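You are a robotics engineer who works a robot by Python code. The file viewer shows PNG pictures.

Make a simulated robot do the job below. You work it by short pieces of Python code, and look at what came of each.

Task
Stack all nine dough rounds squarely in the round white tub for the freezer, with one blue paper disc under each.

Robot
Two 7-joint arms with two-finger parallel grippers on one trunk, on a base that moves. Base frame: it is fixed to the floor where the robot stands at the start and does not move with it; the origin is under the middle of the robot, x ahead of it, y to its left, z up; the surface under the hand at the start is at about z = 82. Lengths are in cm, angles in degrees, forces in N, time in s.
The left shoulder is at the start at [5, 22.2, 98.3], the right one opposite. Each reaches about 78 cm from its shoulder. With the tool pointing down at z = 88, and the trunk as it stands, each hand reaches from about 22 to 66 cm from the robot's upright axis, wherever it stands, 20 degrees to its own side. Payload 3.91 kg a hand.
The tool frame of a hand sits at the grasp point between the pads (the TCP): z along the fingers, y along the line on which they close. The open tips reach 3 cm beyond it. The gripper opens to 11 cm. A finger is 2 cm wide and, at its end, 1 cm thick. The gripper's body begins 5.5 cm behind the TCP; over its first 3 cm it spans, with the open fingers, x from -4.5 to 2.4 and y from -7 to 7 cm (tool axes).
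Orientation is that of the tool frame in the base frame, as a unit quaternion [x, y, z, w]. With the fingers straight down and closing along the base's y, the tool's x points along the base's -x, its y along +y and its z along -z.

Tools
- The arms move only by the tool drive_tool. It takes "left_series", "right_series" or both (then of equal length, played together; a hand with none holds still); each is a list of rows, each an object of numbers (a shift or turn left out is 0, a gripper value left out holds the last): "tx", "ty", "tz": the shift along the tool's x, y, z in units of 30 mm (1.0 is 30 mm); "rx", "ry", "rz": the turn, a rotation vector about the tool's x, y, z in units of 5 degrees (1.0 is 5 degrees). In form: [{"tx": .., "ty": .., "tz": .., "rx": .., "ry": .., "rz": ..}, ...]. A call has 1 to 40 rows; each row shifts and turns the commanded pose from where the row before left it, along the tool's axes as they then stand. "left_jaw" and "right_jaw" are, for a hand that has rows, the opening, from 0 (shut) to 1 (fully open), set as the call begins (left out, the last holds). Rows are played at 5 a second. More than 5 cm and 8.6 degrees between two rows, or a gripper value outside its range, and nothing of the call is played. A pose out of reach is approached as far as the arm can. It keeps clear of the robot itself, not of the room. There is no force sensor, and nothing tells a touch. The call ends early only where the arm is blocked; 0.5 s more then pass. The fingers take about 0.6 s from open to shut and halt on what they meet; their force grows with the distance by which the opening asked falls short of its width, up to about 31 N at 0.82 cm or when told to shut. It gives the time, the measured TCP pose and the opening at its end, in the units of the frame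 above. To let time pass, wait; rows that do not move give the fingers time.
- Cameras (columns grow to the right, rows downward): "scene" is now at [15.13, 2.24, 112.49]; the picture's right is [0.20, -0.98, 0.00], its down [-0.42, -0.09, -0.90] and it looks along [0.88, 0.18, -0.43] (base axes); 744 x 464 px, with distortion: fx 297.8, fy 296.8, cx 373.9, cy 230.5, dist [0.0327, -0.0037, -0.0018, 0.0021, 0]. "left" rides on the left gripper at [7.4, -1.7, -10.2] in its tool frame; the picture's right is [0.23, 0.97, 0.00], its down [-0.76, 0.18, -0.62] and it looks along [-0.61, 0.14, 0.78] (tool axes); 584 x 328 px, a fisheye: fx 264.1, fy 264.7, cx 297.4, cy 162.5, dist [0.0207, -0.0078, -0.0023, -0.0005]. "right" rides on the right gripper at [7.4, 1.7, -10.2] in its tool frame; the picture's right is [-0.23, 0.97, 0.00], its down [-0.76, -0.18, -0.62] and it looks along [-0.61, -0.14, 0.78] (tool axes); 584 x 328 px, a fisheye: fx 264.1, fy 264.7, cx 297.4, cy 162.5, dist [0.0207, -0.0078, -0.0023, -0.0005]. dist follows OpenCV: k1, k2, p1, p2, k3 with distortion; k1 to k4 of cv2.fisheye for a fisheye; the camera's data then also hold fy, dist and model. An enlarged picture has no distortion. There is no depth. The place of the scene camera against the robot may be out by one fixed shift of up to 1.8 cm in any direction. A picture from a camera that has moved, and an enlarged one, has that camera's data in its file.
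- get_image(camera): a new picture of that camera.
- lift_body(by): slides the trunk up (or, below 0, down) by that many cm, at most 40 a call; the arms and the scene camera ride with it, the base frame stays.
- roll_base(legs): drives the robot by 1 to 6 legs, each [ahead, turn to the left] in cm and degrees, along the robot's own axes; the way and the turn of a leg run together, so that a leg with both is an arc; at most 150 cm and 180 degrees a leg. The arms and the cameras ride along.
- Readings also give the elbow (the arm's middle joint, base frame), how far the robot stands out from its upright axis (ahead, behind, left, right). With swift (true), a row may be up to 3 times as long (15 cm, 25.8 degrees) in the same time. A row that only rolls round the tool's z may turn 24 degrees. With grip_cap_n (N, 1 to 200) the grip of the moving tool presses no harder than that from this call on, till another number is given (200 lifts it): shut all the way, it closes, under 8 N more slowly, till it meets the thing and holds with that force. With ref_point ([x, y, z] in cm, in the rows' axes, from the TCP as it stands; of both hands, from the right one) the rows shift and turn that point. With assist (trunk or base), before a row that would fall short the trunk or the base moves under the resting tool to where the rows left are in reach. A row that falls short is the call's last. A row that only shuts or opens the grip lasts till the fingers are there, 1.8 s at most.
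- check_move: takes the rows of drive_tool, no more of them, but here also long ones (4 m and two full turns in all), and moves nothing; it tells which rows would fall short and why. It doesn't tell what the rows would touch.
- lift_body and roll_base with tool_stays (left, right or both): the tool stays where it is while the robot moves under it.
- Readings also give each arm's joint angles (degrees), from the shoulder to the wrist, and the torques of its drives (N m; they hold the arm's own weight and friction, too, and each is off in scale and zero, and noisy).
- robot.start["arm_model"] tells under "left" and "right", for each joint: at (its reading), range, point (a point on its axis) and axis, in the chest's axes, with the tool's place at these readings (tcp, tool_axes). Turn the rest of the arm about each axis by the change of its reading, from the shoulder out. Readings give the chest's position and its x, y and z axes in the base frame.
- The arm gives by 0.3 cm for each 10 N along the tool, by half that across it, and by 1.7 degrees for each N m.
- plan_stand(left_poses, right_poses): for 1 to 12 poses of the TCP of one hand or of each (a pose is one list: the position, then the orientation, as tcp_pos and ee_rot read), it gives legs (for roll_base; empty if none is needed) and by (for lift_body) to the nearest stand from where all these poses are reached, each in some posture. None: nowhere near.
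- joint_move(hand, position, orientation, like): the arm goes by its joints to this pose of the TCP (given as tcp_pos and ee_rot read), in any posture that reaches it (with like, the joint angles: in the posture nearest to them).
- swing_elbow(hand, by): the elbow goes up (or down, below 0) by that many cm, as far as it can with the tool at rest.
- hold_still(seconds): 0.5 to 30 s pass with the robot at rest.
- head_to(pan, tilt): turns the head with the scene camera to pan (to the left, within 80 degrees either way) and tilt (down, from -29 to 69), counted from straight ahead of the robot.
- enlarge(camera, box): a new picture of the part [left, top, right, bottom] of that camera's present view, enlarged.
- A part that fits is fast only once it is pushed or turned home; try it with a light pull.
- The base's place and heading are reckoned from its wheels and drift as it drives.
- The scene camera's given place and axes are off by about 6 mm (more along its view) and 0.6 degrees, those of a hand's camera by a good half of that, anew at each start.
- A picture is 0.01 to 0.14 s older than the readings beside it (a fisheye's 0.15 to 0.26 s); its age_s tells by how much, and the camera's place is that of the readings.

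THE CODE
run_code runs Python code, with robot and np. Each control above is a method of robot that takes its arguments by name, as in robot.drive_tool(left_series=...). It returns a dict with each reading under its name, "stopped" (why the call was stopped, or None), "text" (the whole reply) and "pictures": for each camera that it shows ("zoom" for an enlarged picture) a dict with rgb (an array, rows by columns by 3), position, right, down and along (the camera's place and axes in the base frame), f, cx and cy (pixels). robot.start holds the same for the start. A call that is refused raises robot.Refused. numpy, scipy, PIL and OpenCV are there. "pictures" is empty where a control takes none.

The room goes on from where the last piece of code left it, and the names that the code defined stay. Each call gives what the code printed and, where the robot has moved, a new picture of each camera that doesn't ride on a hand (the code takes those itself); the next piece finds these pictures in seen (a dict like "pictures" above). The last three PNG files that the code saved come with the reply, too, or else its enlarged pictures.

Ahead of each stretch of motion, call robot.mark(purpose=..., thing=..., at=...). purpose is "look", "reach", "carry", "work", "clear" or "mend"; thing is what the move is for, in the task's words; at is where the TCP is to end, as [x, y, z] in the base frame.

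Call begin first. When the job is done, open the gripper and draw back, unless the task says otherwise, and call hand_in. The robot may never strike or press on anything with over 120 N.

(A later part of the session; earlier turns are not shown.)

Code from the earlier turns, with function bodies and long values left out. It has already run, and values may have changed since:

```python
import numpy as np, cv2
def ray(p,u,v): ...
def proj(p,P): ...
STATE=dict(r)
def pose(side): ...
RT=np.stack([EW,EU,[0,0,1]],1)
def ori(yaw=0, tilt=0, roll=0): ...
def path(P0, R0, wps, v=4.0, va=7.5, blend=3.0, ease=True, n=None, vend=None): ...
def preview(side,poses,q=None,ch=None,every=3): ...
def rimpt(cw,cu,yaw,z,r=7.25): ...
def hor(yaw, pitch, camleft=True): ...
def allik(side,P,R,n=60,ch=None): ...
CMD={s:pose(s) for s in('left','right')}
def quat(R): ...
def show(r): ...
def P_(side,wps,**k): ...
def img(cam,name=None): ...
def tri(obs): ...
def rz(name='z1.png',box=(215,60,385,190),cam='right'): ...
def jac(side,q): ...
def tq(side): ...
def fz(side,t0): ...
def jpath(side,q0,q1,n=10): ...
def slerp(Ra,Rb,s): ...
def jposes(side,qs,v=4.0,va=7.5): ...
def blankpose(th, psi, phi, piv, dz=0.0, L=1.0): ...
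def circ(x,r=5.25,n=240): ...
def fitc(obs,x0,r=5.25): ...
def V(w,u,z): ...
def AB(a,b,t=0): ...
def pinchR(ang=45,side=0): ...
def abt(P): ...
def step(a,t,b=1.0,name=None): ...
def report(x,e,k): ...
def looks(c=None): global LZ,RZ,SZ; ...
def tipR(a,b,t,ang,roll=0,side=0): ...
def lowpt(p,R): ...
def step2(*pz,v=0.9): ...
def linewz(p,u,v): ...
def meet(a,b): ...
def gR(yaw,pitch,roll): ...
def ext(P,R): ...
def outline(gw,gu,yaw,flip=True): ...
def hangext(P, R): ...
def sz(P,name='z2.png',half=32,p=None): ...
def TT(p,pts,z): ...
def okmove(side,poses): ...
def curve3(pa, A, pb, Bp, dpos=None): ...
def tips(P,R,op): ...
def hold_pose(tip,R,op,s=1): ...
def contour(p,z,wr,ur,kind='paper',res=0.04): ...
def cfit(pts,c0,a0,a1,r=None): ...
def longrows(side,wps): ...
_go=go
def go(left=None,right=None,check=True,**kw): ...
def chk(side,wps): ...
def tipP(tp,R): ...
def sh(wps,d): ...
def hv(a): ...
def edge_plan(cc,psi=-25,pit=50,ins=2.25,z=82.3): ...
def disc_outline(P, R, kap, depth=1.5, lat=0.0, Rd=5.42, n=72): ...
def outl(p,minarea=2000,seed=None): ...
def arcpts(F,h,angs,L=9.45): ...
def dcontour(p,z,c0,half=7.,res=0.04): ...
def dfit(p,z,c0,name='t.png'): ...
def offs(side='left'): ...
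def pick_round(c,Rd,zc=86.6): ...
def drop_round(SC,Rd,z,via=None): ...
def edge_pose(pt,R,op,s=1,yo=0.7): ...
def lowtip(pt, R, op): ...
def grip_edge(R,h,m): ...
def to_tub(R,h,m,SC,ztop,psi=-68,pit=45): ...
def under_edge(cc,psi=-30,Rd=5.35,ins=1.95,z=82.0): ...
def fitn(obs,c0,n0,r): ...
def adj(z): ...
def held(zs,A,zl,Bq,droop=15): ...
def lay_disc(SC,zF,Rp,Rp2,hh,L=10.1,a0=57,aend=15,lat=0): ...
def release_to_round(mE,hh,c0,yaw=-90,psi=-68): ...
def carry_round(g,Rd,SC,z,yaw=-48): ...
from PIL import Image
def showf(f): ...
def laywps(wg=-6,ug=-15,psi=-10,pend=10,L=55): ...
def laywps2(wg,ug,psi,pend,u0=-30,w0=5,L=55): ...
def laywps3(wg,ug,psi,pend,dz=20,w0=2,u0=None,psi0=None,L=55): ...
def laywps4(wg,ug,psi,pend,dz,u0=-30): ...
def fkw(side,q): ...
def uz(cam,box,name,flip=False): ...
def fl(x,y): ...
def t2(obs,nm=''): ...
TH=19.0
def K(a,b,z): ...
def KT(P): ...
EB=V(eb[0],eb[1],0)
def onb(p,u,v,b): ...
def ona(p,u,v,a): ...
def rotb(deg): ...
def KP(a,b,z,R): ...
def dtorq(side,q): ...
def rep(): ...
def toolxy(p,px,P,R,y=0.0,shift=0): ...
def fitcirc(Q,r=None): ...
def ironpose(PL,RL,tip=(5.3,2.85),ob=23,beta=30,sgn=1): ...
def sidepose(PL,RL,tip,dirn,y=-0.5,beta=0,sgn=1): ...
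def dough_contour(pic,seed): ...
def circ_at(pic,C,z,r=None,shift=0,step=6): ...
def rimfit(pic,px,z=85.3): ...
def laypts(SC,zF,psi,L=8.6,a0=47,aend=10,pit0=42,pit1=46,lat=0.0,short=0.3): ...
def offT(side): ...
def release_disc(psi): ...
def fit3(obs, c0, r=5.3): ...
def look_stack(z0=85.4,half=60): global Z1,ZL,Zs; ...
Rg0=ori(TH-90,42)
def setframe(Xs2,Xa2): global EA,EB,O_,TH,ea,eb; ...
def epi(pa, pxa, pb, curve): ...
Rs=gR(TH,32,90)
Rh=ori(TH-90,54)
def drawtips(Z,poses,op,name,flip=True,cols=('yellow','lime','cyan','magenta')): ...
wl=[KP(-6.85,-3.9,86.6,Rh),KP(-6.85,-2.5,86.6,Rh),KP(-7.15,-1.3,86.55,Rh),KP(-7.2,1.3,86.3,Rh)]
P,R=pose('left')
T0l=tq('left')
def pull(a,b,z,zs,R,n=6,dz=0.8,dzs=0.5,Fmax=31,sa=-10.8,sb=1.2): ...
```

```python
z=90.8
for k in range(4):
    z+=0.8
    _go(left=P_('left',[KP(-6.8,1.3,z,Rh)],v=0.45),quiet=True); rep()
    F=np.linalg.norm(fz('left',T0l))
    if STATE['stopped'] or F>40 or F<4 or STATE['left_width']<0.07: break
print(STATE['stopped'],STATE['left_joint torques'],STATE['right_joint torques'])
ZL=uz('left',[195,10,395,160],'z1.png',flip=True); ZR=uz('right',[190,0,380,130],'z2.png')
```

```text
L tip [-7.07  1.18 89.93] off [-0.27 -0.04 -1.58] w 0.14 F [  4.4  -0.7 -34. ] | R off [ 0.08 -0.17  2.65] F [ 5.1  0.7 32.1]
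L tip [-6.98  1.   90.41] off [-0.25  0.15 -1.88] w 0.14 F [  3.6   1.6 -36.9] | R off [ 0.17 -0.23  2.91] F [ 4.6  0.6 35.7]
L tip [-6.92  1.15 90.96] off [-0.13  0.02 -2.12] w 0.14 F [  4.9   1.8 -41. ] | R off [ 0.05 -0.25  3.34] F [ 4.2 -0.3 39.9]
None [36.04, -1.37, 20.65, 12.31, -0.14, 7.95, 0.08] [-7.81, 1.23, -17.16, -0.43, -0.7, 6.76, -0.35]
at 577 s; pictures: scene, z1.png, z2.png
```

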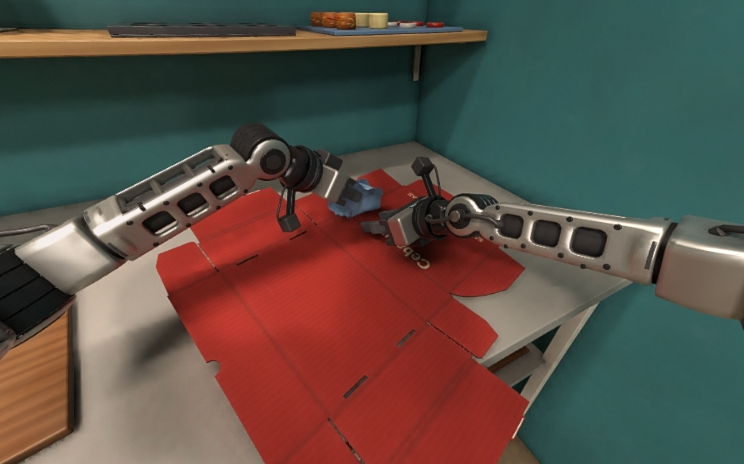

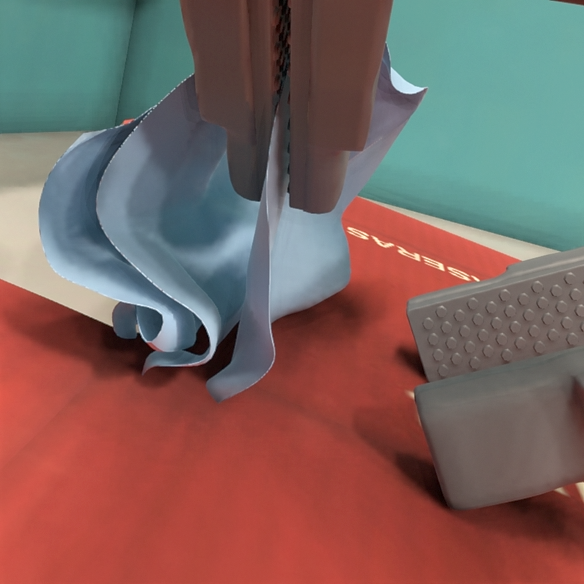

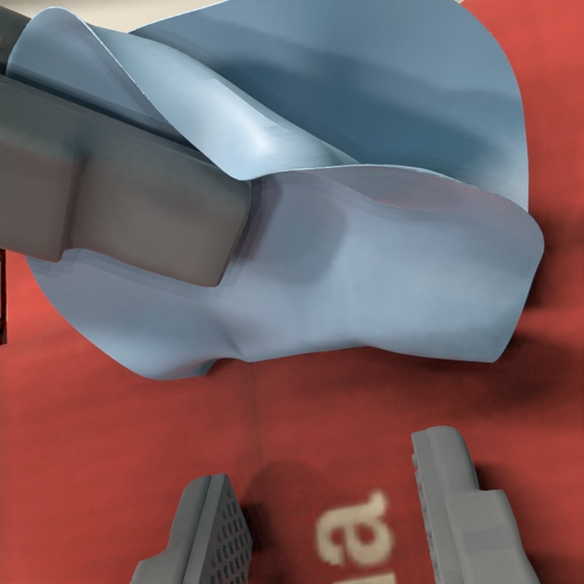

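```python
for (b,z,tl,zs) in [(2.0,93.2,46,83.6),(2.8,93.0,38,84.0),(3.4,92.8,32,84.2)]:
    Rk=ori(TH-90,tl)
    pl=P_('left',[KP(-6.6,b,z,Rk)],v=0.45,va=2.5)
    _go(left=pl,right=P_('right',[KP(-10.8,1.2,zs,Rs)],n=len(pl)),quiet=True); rep()
    F=np.linalg.norm(fz('left',T0l))
    if STATE['stopped'] or F>45 or F<4 or STATE['left_width']<0.07: break
ZL=uz('left',[195,10,395,160],'z1.png',flip=True); ZR=uz('right',[170,0,380,130],'z2.png')
```

```text
L tip [-6.51  1.4  92.  ] off [-0.11  0.5  -1.11] w 0.14 F [  6.3   4.5 -41.1] | R off [ 0.06 -0.57  3.26] F [ 2.5 -2.4 41.8]
L tip [-6.29  2.17 92.09] off [ 0.08  0.63 -0.86] w 0.14 F [  4.8   8.8 -38. ] | R off [ 0.08 -0.61  3.15] F [ 6.8 -2.8 38.4]
L tip [-6.27  2.84 92.13] off [ 0.12  0.59 -0.64] w 0.14 F [  5.8   8.1 -36.6] | R off [ 0.09 -0.78  3.02] F [ 4.4 -3.8 37.2]
at 581 s; pictures: scene, z1.png, z2.png
```

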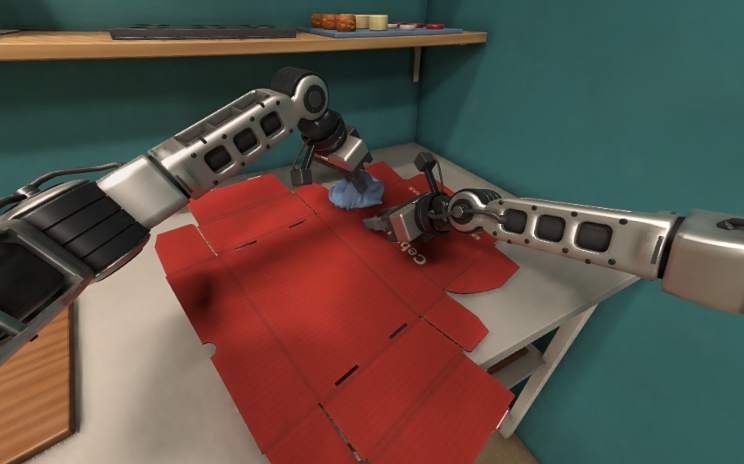

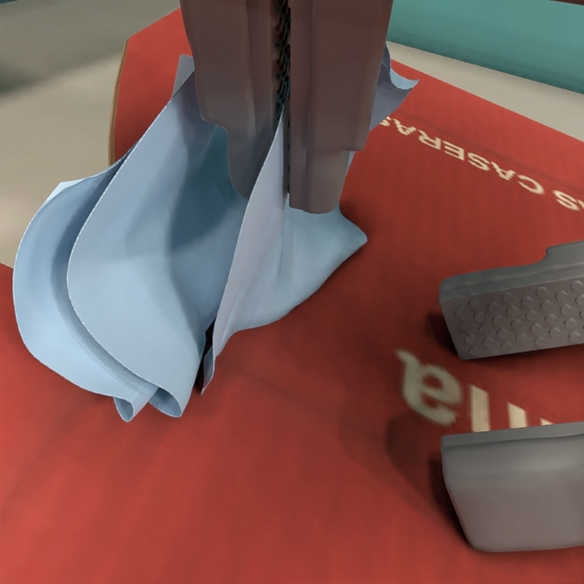

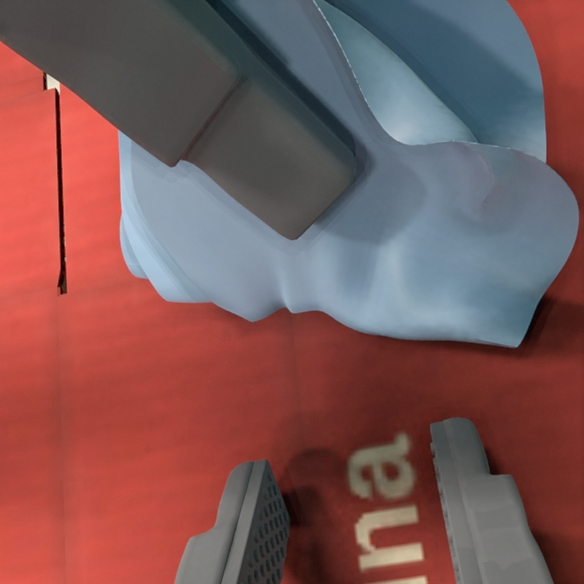

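```python
z=92.8
for k in range(4):
    z+=0.7
    _go(left=P_('left',[KP(-6.3,3.4,z,Rk)],v=0.35),quiet=True); rep()
    F=np.linalg.norm(fz('left',T0l))
    if STATE['stopped'] or F>49 or F<4 or STATE['left_width']<0.07: break
print(z,STATE['stopped'],STATE['left_joint torques'],STATE['right_joint torques'])
ZL=uz('left',[195,10,395,160],'z1.png',flip=True); ZR=uz('right',[170,0,380,130],'z2.png')
```

```text
L tip [-6.06  2.9  92.64] off [ 0.05  0.5  -0.83] w 0.14 F [  9.    4.4 -39.1] | R off [ 0.08 -0.61  3.27] F [ 3.6 -2.6 39.5]
L tip [-6.08  2.82 93.07] off [ 0.01  0.56 -1.09] w 0.14 F [  7.8   7.1 -42.1] | R off [ 0.03 -0.71  3.66] F [ 3.4 -2.6 42.6]
L tip [-5.88  2.83 93.67] off [ 0.19  0.61 -1.19] w 0.15 F [ 11.4   7.1 -42.9] | R off [-0.1  -0.69  4.  ] F [ 0.5 -2.4 46.8]
STOPPED stopped in row 3 (right hand): the arm was blocked; the commanded pose is now the measured one
time_s: 585.2
left_tcp_pos: [81.84, -11.12, 97.2]
left_ee_rot: [0.465, 0.845, -0.119, 0.235]
left_width: 0.14
left_joint angles: [79.3, 27.3, -56.5, 65.4, 66.7, -80.4, 0.9]
left_joint torques: [22.07, -1.1, 8.04, 5.46, 0.63, 1.8, 0.05]
left_elbow: [60.68, 19.01, 104.0]
right_tcp_pos: [75.79, -16.2, 90.6]
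right_ee_rot: [0.815, 0.23, 0.513, -0.142]
right_width: 4.02
right_joint angles: [86.7, 10.9, -103.2, 64.8, -68.1, 12.7, -20.8]
right_joint torques: [5.17, 0.37, -0.58, -1.11, -0.12, 1.3, -0.08]
right_elbow: [35.56, -35.67, 105.77]
left joints allow a turn about the tool's z of: [170.0, -220.0]
trunk travel left (down, up): [-32.1, 16.2]
robot x, y, heading: [16.94, 3.15, -27.4]
stands out: [67.2, 29.3, 41.8, 32.9]
chest position: [16.41, 3.24, 107.72]
chest axes: [[0.8878, -0.4602, 0.0003], [0.4602, 0.8878, -0.0002], [-0.0002, 0.0003, 1.0]]
head pan, tilt: [12.1, 35.9]
stopped in row 3 (right hand): the arm was blocked; the commanded pose is now the measured one
L tip [-5.69  2.62 94.62] off [0. 0. 0.] w 0.14 F [  2.8   2.7 -13.6] | R off [ 0.11 -0.99  4.81] F [-2.4 -0.7 12.4]
95.60000000000001 stopped in row 3 (right hand): the arm was blocked; the commanded pose is now the measured one [22.07, -1.1, 8.04, 5.46, 0.63, 1.8, 0.05] [5.17, 0.37, -0.58, -1.11, -0.12, 1.3, -0.08]
at 585 s; pictures: scene, z1.png, z2.png
```

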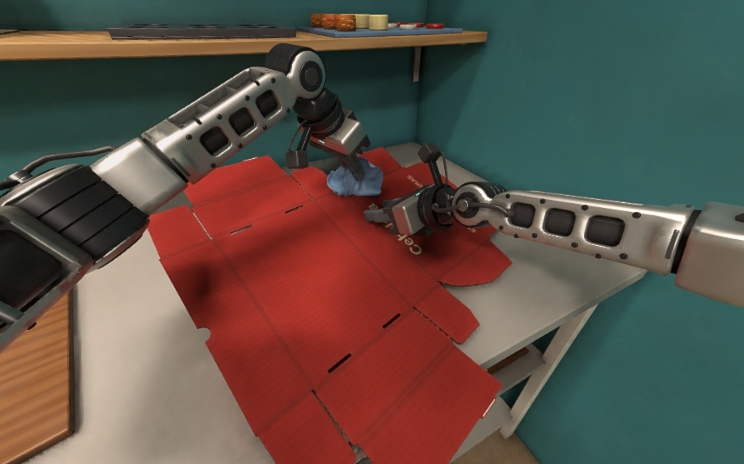

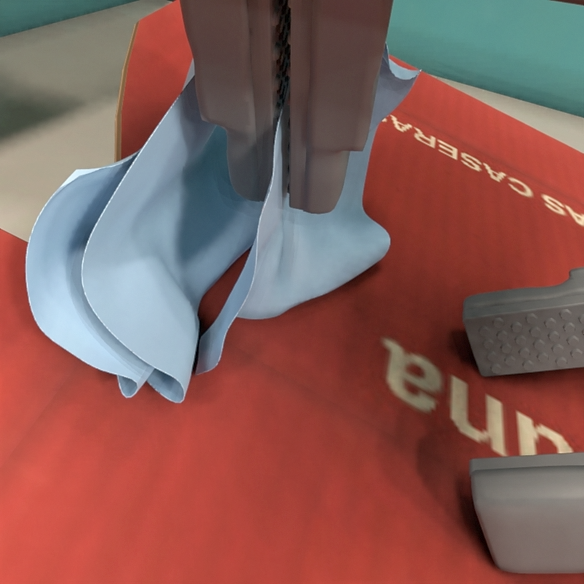

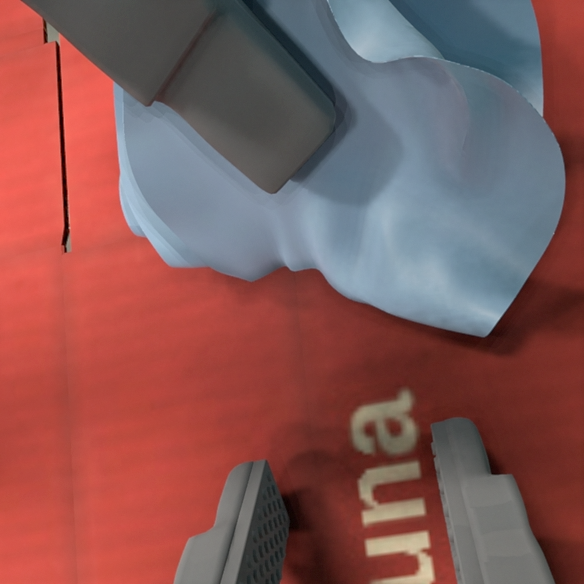

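```python
for s in CMD: CMD[s]=pose(s)
wl=[KP(-6.2,2.6,87.4,Rk)]
pl=P_('left',wl,v=1.2); pr=P_('right',[KP(-10.6,1.2,84.9,Rs)],n=len(pl)+2)
_go(left=pl,right=pr,quiet=True); rep()
robot.mark(purpose='clear',thing='stuck blue paper disc',at=KP(-5,-4,92,Rg0)[0].tolist())
P,R=CMD['left']
_go(left=[CMD['left']]+P_('left',[(P-5.5*R[:,2],R),KP(-5,-4.5,92,Rg0)],v=1.4,blend=1),lj=1.2,quiet=True); rep()
ZL=uz('left',[195,10,405,170],'z1.png',flip=True); ZR=uz('right',[170,0,400,140],'z2.png')
```

```text
L tip [-6.31  2.75 86.69] off [-0.05 -0.19 -0.7 ] w 0.14 F [-0.   2.5  0.1] | R off [-0.22  0.04 -0.94] F [-2.5 -0.5  1. ]
L tip [-5.19 -4.37 91.11] off [-0.12 -0.2  -0.88] w 1.17 F [-2.2  0.7  1.4] | R off [-0.23  0.02 -0.94] F [-0.8 -0.3  0.5]
at 591 s; pictures: scene, z1.png, z2.png
```

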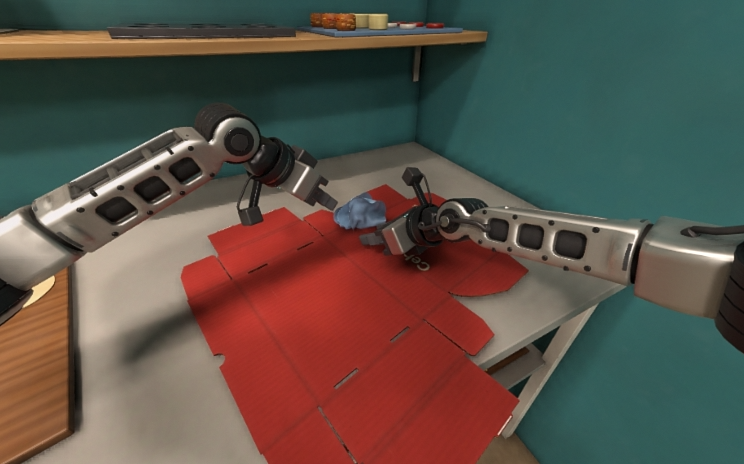

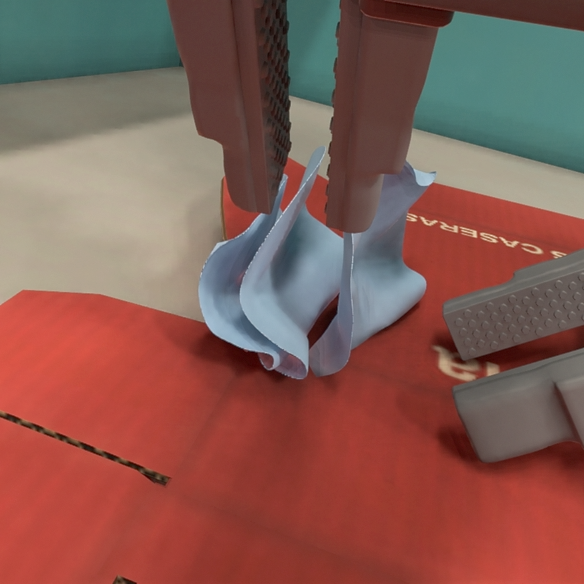

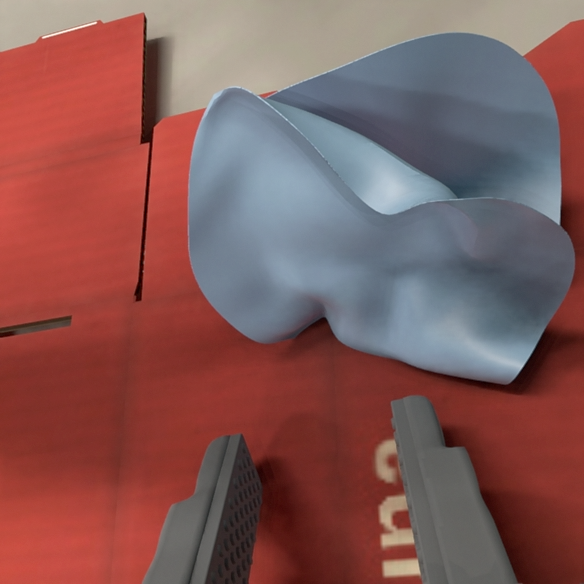

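```python
for s in CMD: CMD[s]=pose(s)
Xs2=t2([(ZR,138,298),(ZL,*fl(168,482))],'slot end')
ZB=uz('scene',[325,188,395,235],'z0.png')
ZL2=uz('left',[270,55,350,125],'z1.png',flip=True)
print(KT(Xs2))
```

```text
slot end [ 35.68 -22.17  82.94] [[-0.1, 2.0], [1.4, 2.6]]
[-3.3  -5.19 82.94]
at 591 s; pictures: z0.png, z1.png
```

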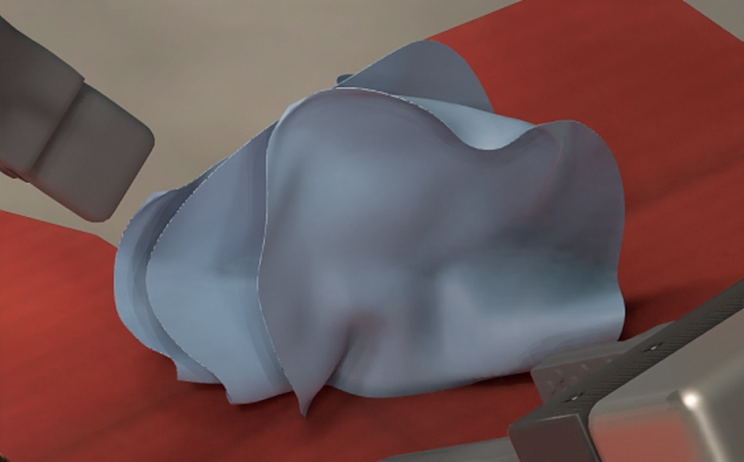

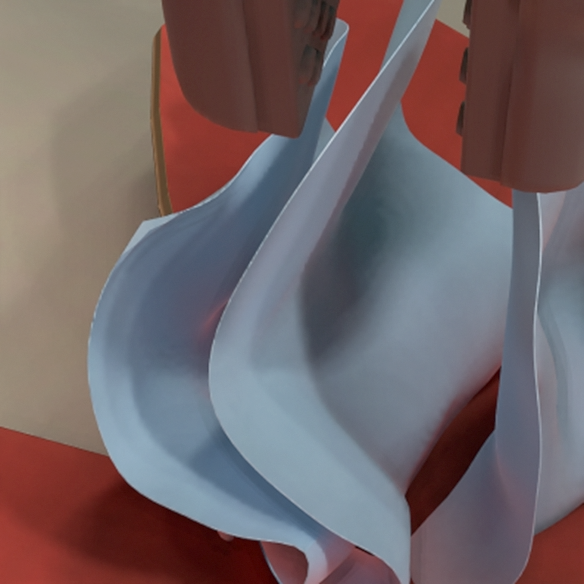

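```python
P,R=pose('left')
def calib(Z,px,Xw):
    o=np.array(Z['position']); s=[]
    for (u,v),X in zip(px,Xw):
        d=ray(Z,u,v); s.append(X-(o+d*((X-o)@d)))
    q=dict(Z); q['position']=o+np.mean(s,0); return q,RT.T@np.mean(s,0)
ZBc,s_=calib(ZB,[(157,137),(101,225)],[P+R@np.array([-1,-1.5,3]),P+R@np.array([1,-1.5,3])]); print(s_)
e7=[fl(*x) for x in [(272,366),(272,352),(245,348),(215,332),(201,305),(200,280),(208,255),(218,243),(240,235),(262,213),(280,192),(285,175)]]
e8=[fl(*x) for x in [(303,378),(305,362),(275,345),(248,320),(240,295),(247,270),(268,235),(295,200),(315,170),(325,150)]]
for px in [(178,362),(145,342),(120,312),(114,275),(125,235),(150,198),(185,188)]:
    X,e=epi(ZBc,px,ZL,e7); print('7',px,KT(X),e)
for px in [(226,385),(185,355),(155,315),(147,275),(160,235),(195,185),(240,148),(350,75),(425,41)]:
    X,e=epi(ZBc,px,ZL,e8); print('8',px,KT(X),e)
for nm,a_,b_ in [('7 root',(178,380),(270,370)),('8 root',(230,403),(303,378)),('9 root',(304,416),(312,372))]:
    print(nm,KT(tri([(ZBc,*a_),(ZL,*fl(*b_))])[0]))
```

```text
[0.07 0.15 0.02]
7 (178, 362) [-5.12 -2.23 85.09] 0.3
7 (145, 342) [-4.16 -2.29 85.18] 0.6
7 (120, 312) [-3.21 -2.12 85.43] 0.4
7 (114, 275) [-2.66 -1.76 85.94] 0.8
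7 (125, 235) [-2.45 -1.19 86.59] 0.5
7 (150, 198) [-2.74 -0.66 87.4 ] 0.3
7 (185, 188) [-3.28 -0.13 87.64] 0.6
8 (226, 385) [-6.08 -1.79 84.72] 0.5
8 (185, 355) [-5.29 -2.17 85.32] 0.5
8 (155, 315) [-4.32 -2.09 85.84] 0.3
8 (147, 275) [-3.84 -1.82 86.5 ] 0.4
8 (160, 235) [-3.96 -1.48 87.37] 0.6
8 (195, 185) [-4.46 -0.85 88.53] 0.2
8 (240, 148) [-4.81  0.14 89.11] 0.8
8 (350, 75) [-5.15  3.04 89.77] 0.6
8 (425, 41) [-4.96  5.55 89.37] 9.8
7 root [-5.14 -2.29 84.65]
8 root [-6.1  -1.73 84.24]
9 root [-6.29  0.21 83.07]
at 591 s; pictures: none, as the robot has not moved
```

```python
Rm=rotb(-18)@ori(TH-90,48)
wl=[KP(-4.7,-3.0,89.3,Rm),KP(-4.8,-0.4,88.5,Rm)]
robot.mark(purpose='mend',thing='stuck blue paper disc',at=KP(-5.5,0.7,87,Rm)[0].tolist())
go(left=P_('left',wl,v=1.0,va=6,blend=0.5),lj=1.9,quiet=True)
P,R=pose('left'); print(KT(P+3*R[:,2]))
ZL=uz('left',[205,20,385,150],'z1.png',flip=True); ZR=uz('right',[170,0,380,130],'z2.png')
```

```text
[-4.85 -0.3  88.54]
at 593 s; pictures: scene, z1.png, z2.png
```

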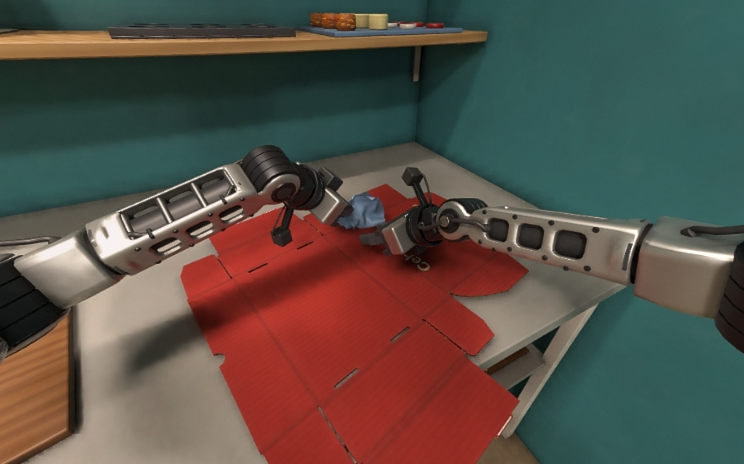

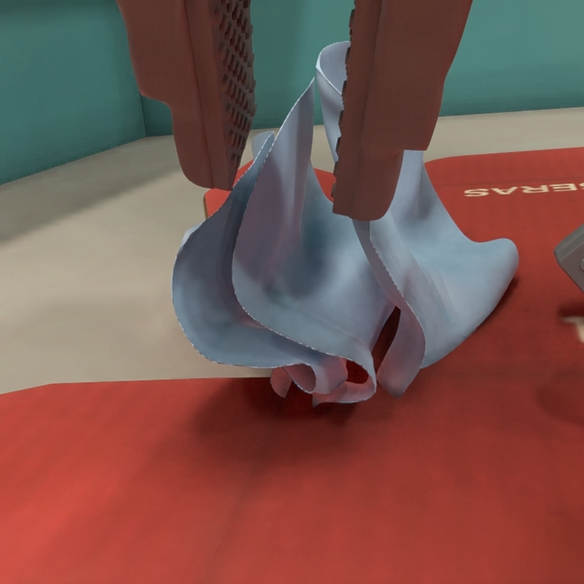

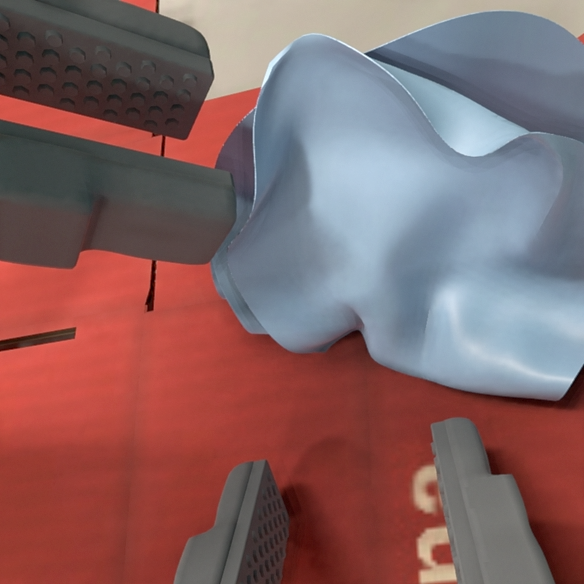

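```python
P,R=CMD['left']; yl=R[:,1]
wl=[(P-0.9*EB+0.2*yl,R),(P-0.9*EB+1.0*yl,R),(P+1.3*EB+1.0*yl-V(0,0,0.3),R)]
go(left=P_('left',wl,v=0.8,blend=0.3),quiet=True)
P,R=pose('left'); print(KT(P+3*R[:,2]))
ZL=uz('left',[205,20,385,150],'z1.png',flip=True); ZR=uz('right',[170,0,380,130],'z2.png')
```

```text
[-3.76  1.08 88.45]
at 595 s; pictures: scene, z1.png, z2.png
```

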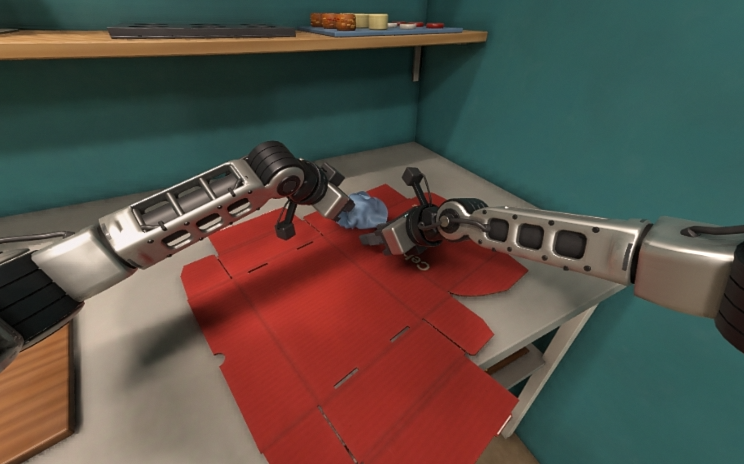

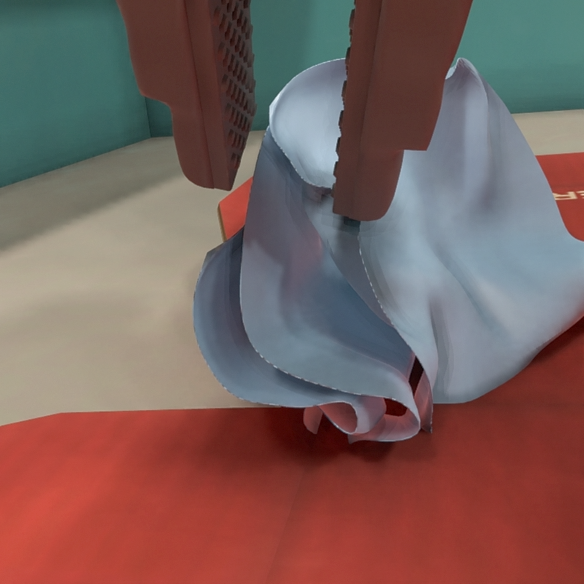

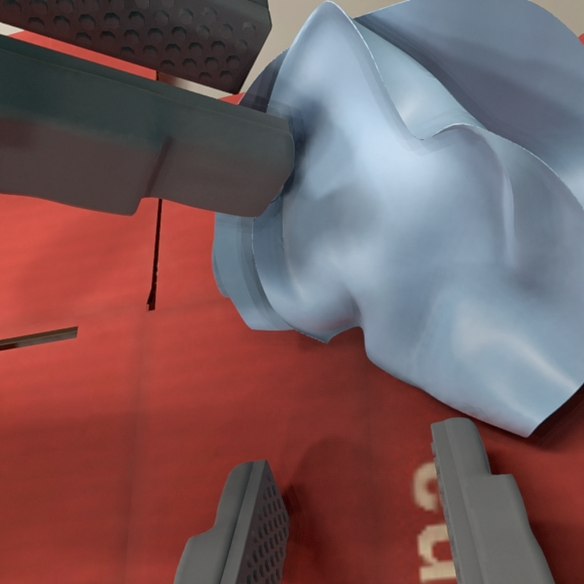

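```python
P,R=CMD['left']
Rv=rotb(8)@ori(TH-90,40)
robot.mark(purpose='look',thing='stuck blue paper discs',at=KP(2.5,-1.5,90.5,Rv)[0].tolist())
wl=[(P-3.2*EB+V(0,0,0.5),R),KP(2.5,-1.5,90.5,Rv)]
print(chk('left',wl))
go(left=P_('left',wl,v=1.6,va=6,blend=1),lj=5.0,quiet=True)
L=img('left','l0.png')
u,v=proj(L,K(-3.3,3,84))[0]; print(u,v)
ZL=uz('left',[u-65,v-55,u+65,v+55],'z1.png',flip=True); ZR=uz('right',[190,0,400,130],'z2.png')
```

```text
every row is in reach
244.718600285028 46.375336728810794
Traceback (most recent call last):
  File "code296", line 9, in <module>
    ZL=uz('left',[u-65,v-55,u+65,v+55],'z1.png',flip=True); ZR=uz('right',[190,0,400,130],'z2.png')
  File "code238", line 2, in uz
    z=robot.enlarge(camera=cam,box=[int(round(x)) for x in box])['pictures']['zoom']
      ~~~~~~~~~~~~~^^^^^^^^^^^^^^^^^^^^^^^^^^^^^^^^^^^^^^^^^^^^^
Refused: -9 is not a number from 0 to 328
at 597 s; pictures: scene, l0.png
```

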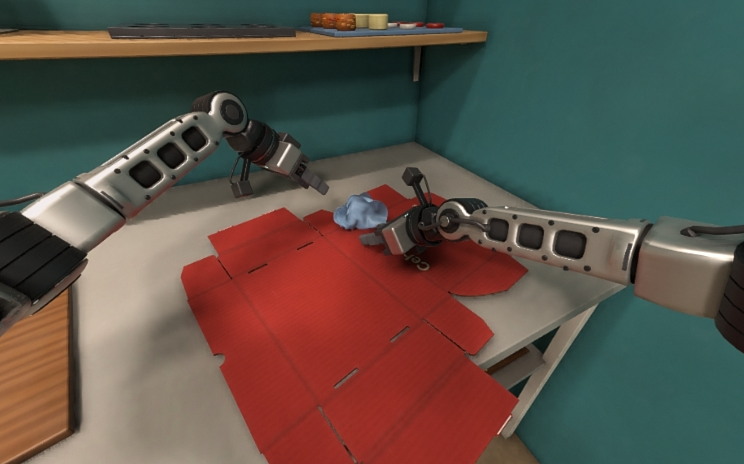

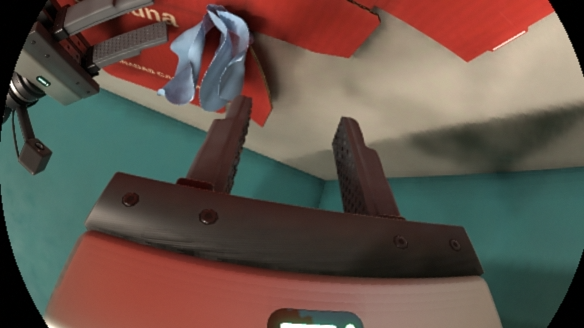

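```python
def uz(cam,box,name,flip=False):
    W,H=(744,464) if cam=='scene' else (584,328)
    b=[min(max(box[0],0),W-10),min(max(box[1],0),H-10),min(box[2],W),min(box[3],H)]
    z=robot.enlarge(camera=cam,box=[int(round(x)) for x in b])['pictures']['zoom']
    a=np.clip(255*(z['rgb']/255.)**0.8,0,255).astype(np.uint8)
    if flip: a=a[::-1,::-1]
    Image.fromarray(np.ascontiguousarray(a)).save(name); return z
ZL=uz('left',[160,0,290,120],'z1.png',flip=True); ZR=uz('right',[190,0,400,130],'z2.png'); ZB=uz('scene',[325,188,395,235],'z0.png')
```

```text
at 597 s; pictures: z1.png, z2.png, z0.png
```

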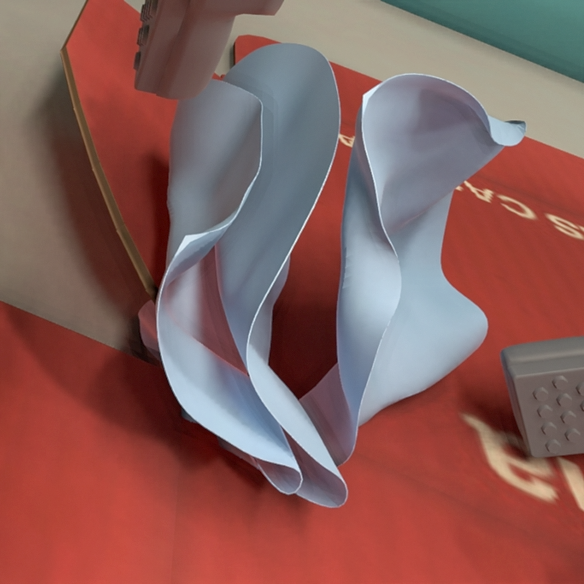

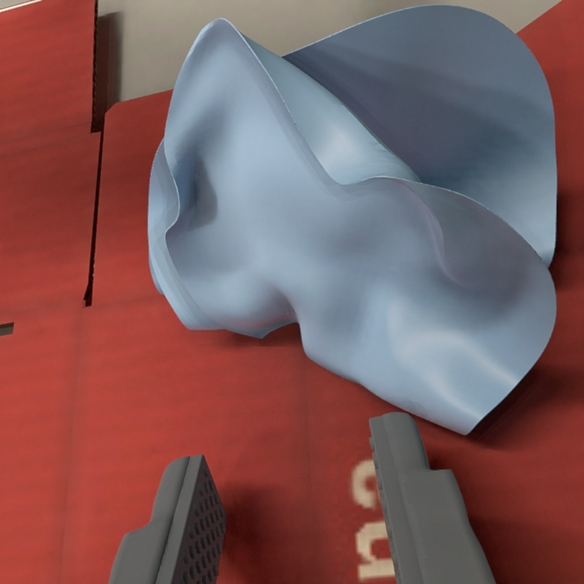

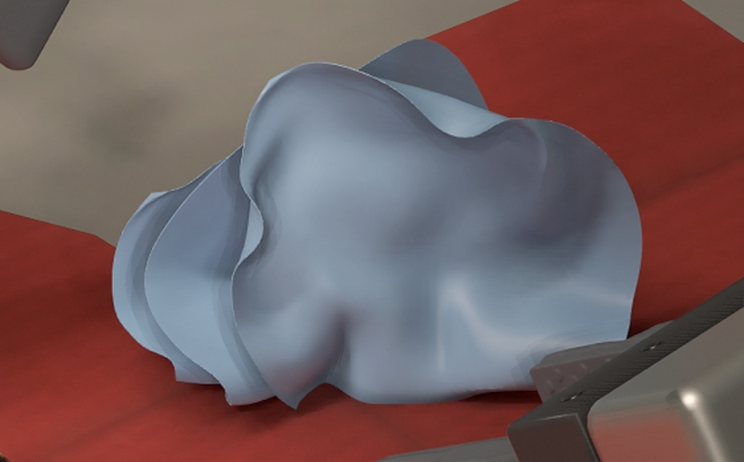

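```python
for nm,px,bs in [('7 corner',(262,100),(2.5,3.5,4.5)),('7 edge',(258,170),(1,2)),('7 edge',(215,235),(-0.1,0.5)),('7 kink',(186,238),(-0.66,)),('7 left',(160,310),(-1.7,)),('7 far',(170,200),(2,4)),('8 edge',(290,258),(-0.85,0)),('8 edge',(335,150),(1.5,3)),('8 left',(248,345),(-1.8,))]:
    print(nm,[onb(ZL,*fl(*px),b) for b in bs])
Rm=rotb(-14)@ori(TH-90,45); yl=Rm[:,1]; OP=2.4
def NF(a,b,z,R=Rm,op=OP): return (K(a,b,z)+(op/2+0.5)*R[:,1]-3*R[:,2],R)
wl=[NF(-3.0,-1.6,90.0),NF(-3.55,-0.2,88.9)]
robot.mark(purpose='mend',thing='stuck blue paper disc',at=NF(-4.5,1.7,86.9)[0].tolist())
print(chk('left',wl+[NF(-4.5,1.7,86.9),NF(-4.5,7,86.9),NF(3,7,86.9)]))
go(left=P_('left',wl,v=1.4,va=6,blend=0.8),lj=OP,quiet=True)
ZL=uz('left',[235,30,385,150],'z1.png',flip=True)
```

```text
7 corner [array([-3.44,  2.5 , 89.13]), array([-3.71,  3.5 , 88.74]), array([-3.98,  4.5 , 88.35])]
7 edge [array([-3.43,  1.  , 88.38]), array([-3.73,  2.  , 87.91])]
7 edge [array([-2.84, -0.1 , 87.44]), array([-3.01,  0.5 , 87.1 ])]
7 kink [array([-2.25, -0.66, 87.52])]
7 left [array([-2.03, -1.7 , 86.73])]
7 far [array([-2.35,  2.  , 86.64]), array([-2.78,  4.  , 85.55])]
8 edge [array([-3.9 , -0.85, 87.94]), array([-4.21, -0.  , 87.46])]
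8 edge [array([-4.74,  1.5 , 89.05]), array([-5.29,  3.  , 88.42])]
8 left [array([-3.48, -1.8 , 86.77])]
every row is in reach
at 599 s; pictures: scene, z1.png
```

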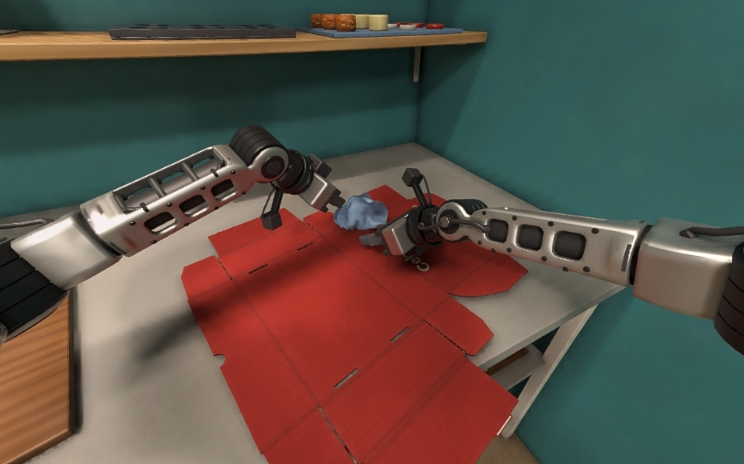

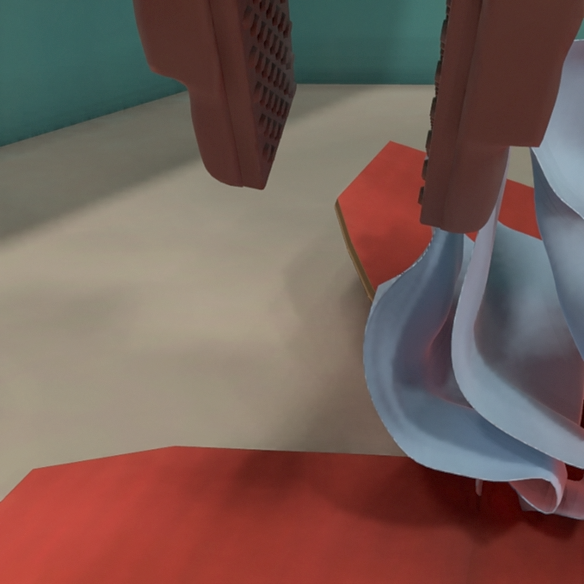

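```python
wl=[NF(-3.45,0.35,88.5),NF(-4.6,0.45,88.35),NF(-4.15,1.9,86.8)]
go(left=P_('left',wl,v=0.7,blend=0.2),quiet=True)
P,R=pose('left'); print(KT(P+3*R[:,2]))
ZL=uz('left',[225,10,395,150],'z1.png',flip=True); ZR=uz('right',[190,0,400,130],'z2.png')
```

```text
[-2.46  1.96 87.4 ]
at 601 s; pictures: scene, z1.png, z2.png
```

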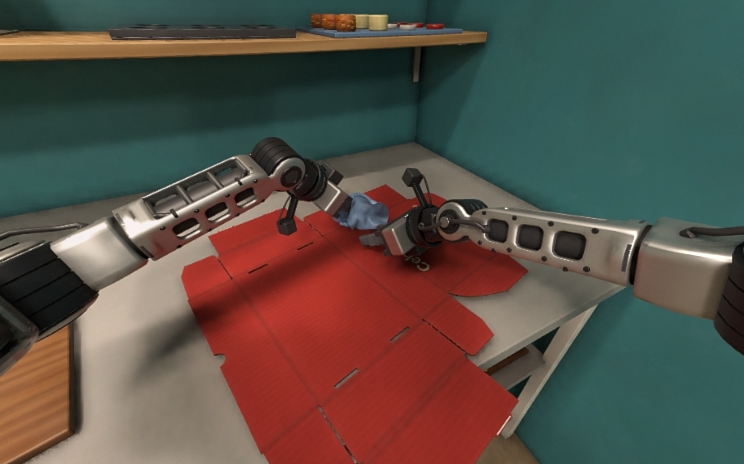

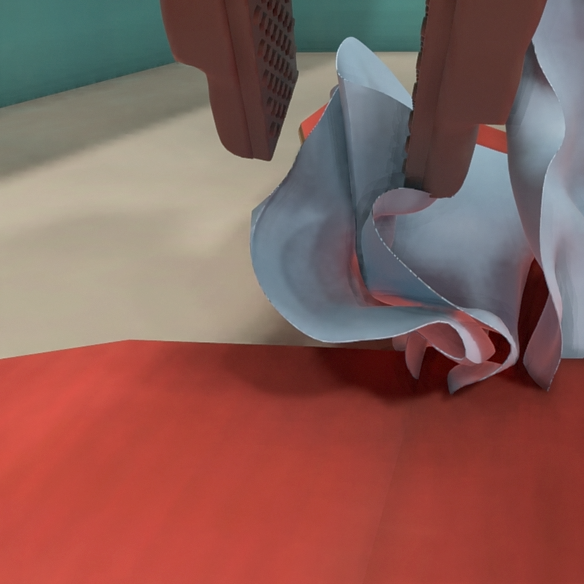

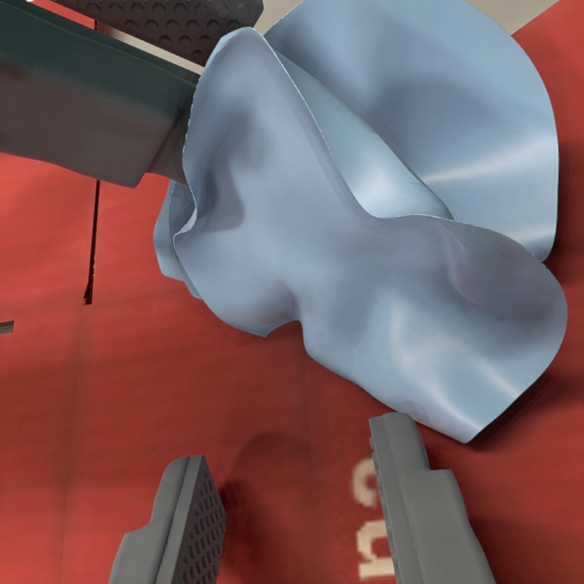

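```python
Rq=rotb(-8)@ori(TH-90,53)
wl=[NF(-4.1,0.3,88.2),NF(-3.6,-2.4,88.6,Rq),NF(-2.8,-3.4,87.0,Rq)]
go(left=P_('left',wl,v=1.1,va=4,blend=0.6),quiet=True)
P,R=pose('left'); print(KT(P+3*R[:,2]-1.7*R[:,1]))
ZL=uz('left',[255,45,385,155],'z1.png',flip=True)
drawtips(ZL,[(P,R),(P+1.2*EB,R),(P+2.4*EB,R),(P+4.0*EB,R)],OP,'z1.png')
```

```text
[-2.61 -3.17 87.04]
at 603 s; pictures: scene, z1.png
```

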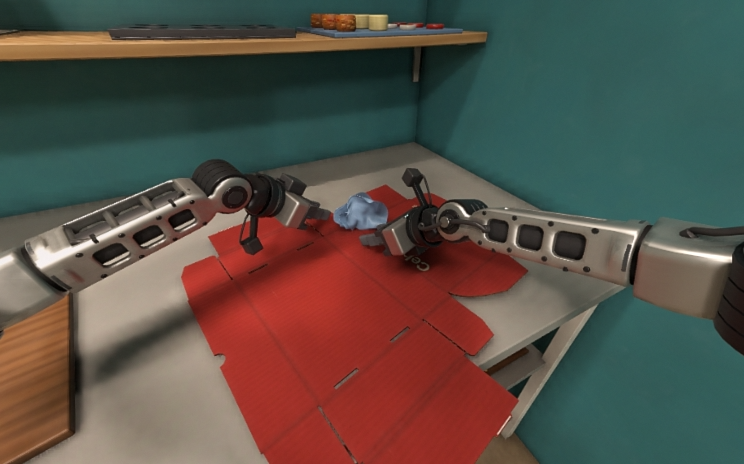

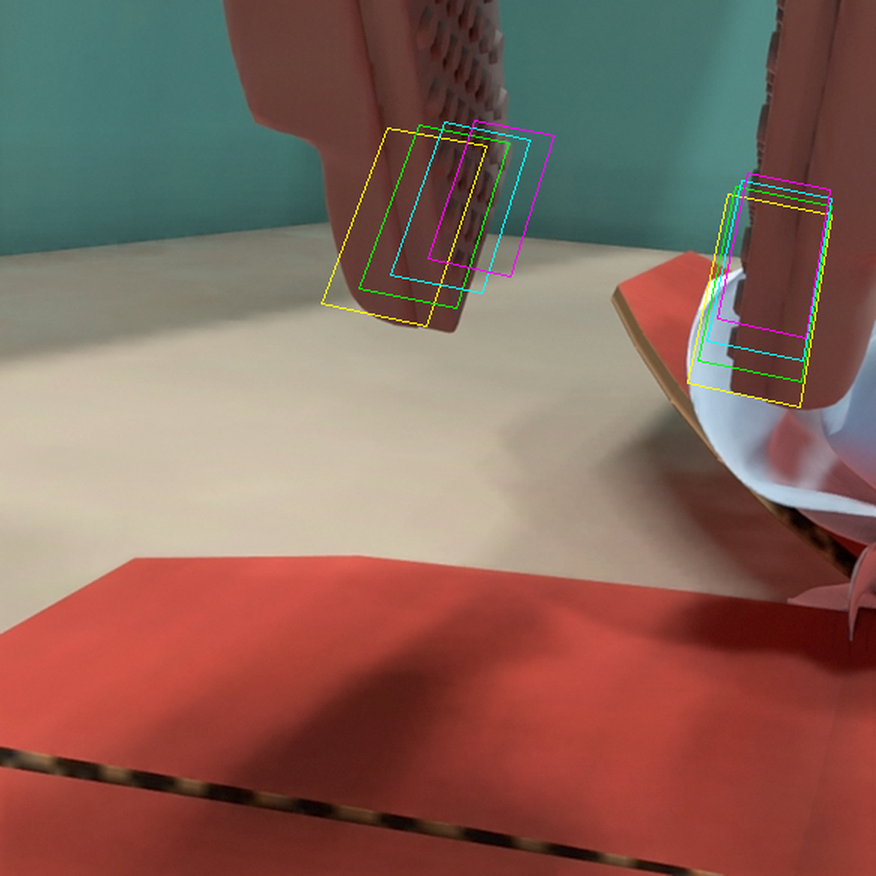

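```python
ZL=uz('left',[205,45,305,145],'z1.png',flip=True); ZB=uz('scene',[312,188,382,235],'z0.png')
```

```text
at 603 s; pictures: z1.png, z0.png
```

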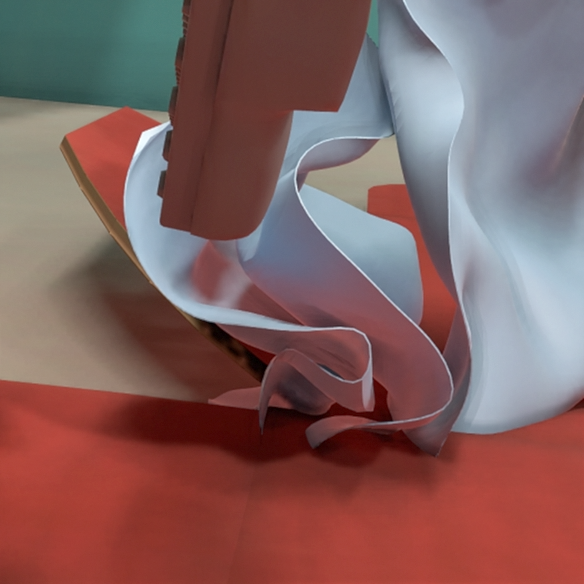

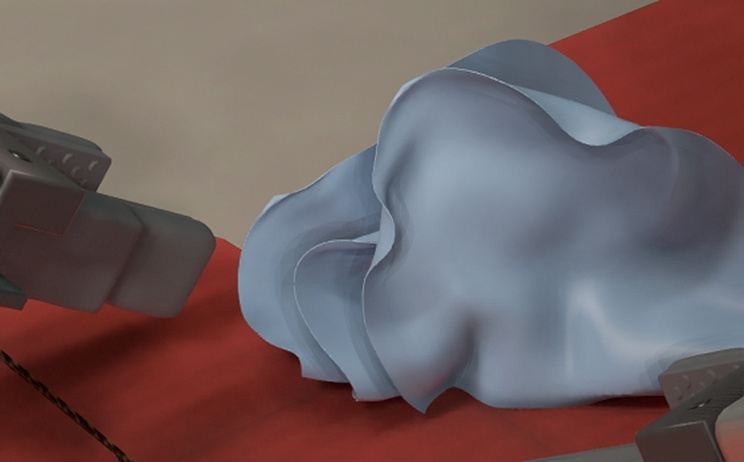

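```python
wl=[NF(-3.05,-2.8,86.45,Rq),NF(-3.2,0.2,86.35,Rq)]
go(left=P_('left',wl,v=0.9,blend=0.4),quiet=True)
P,R=pose('left'); print(KT(P+3*R[:,2]-1.7*R[:,1]))
ZL=uz('left',[215,25,365,150],'z1.png',flip=True); ZB=uz('scene',[322,188,392,235],'z0.png')
```

```text
[-3.2   0.22 86.51]
at 604 s; pictures: scene, z1.png, z0.png
```

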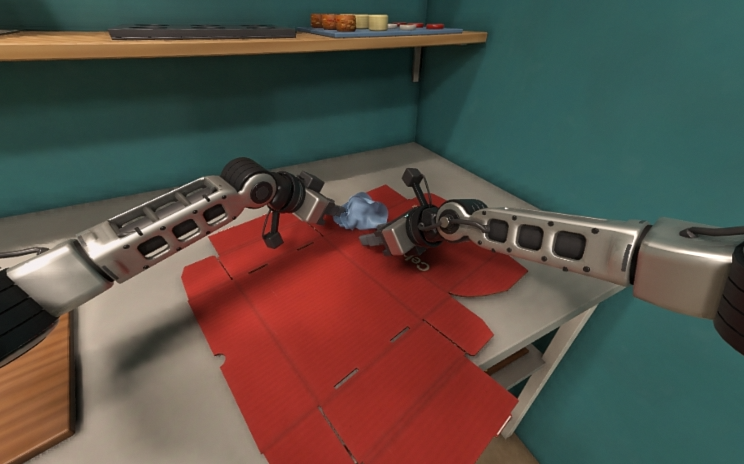

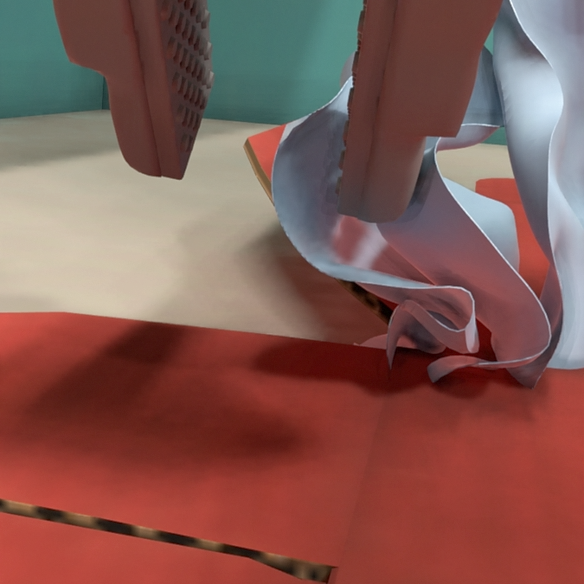

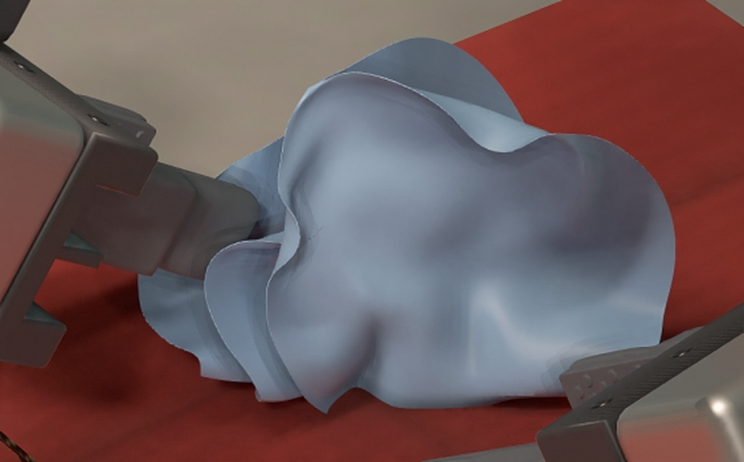

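```python
go(left=P_('left',[NF(-3.0,1.2,86.35,Rq)],v=0.7),quiet=True)
go(left=[CMD['left']]*2,lj=0,cap=200,quiet=True); print(STATE['left_width'])
T0l=tq('left'); T0r=tq('right')
Ru=ori(TH-90,50)
pl=P_('left',[KP(-2.2,1.6,88.8,Ru)],v=0.7)
go(left=pl,right=P_('right',[KP(-10.8,1.4,84.7,Rs)],n=len(pl)),quiet=True); rep()
z=88.8
for k in range(4):
    if -fz('left',T0l)[2]>2.6: break
    z+=0.7; go(left=P_('left',[KP(-2.6,1.8,z,Ru)],v=0.5),quiet=True); rep()
print(z)
ZL=uz('left',[205,0,375,150],'z1.png',flip=True); ZB=uz('scene',[320,175,400,232],'z0.png')
```

```text
0.17
L tip [-2.09  1.56 88.65] off [ 0.09  0.08 -0.15] w 0.17 F [-1.6  2.9  0.2] | R off [0.07 0.09 0.02] F [-0.2  0.2 -0.1]
L tip [-2.61  1.81 89.5 ] off [-0.01 -0.01  0.  ] w 0.17 F [-0.2  0.3 -1. ] | R off [0.06 0.1  0.01] F [ 0.2 -0.1 -0.5]
L tip [-2.54  1.91 90.23] off [ 0.08 -0.08  0.03] w 0.17 F [-1.2  2.9 -1.2] | R off [0.07 0.11 0.04] F [ 2.1  0.2 -0.3]
L tip [-2.63  1.84 90.85] off [-0.02 -0.05 -0.05] w 0.17 F [-1.   2.2 -2.7] | R off [0.18 0.26 0.01] F [2.4 0.4 0.9]
90.9
at 611 s; pictures: scene, z1.png, z0.png
```

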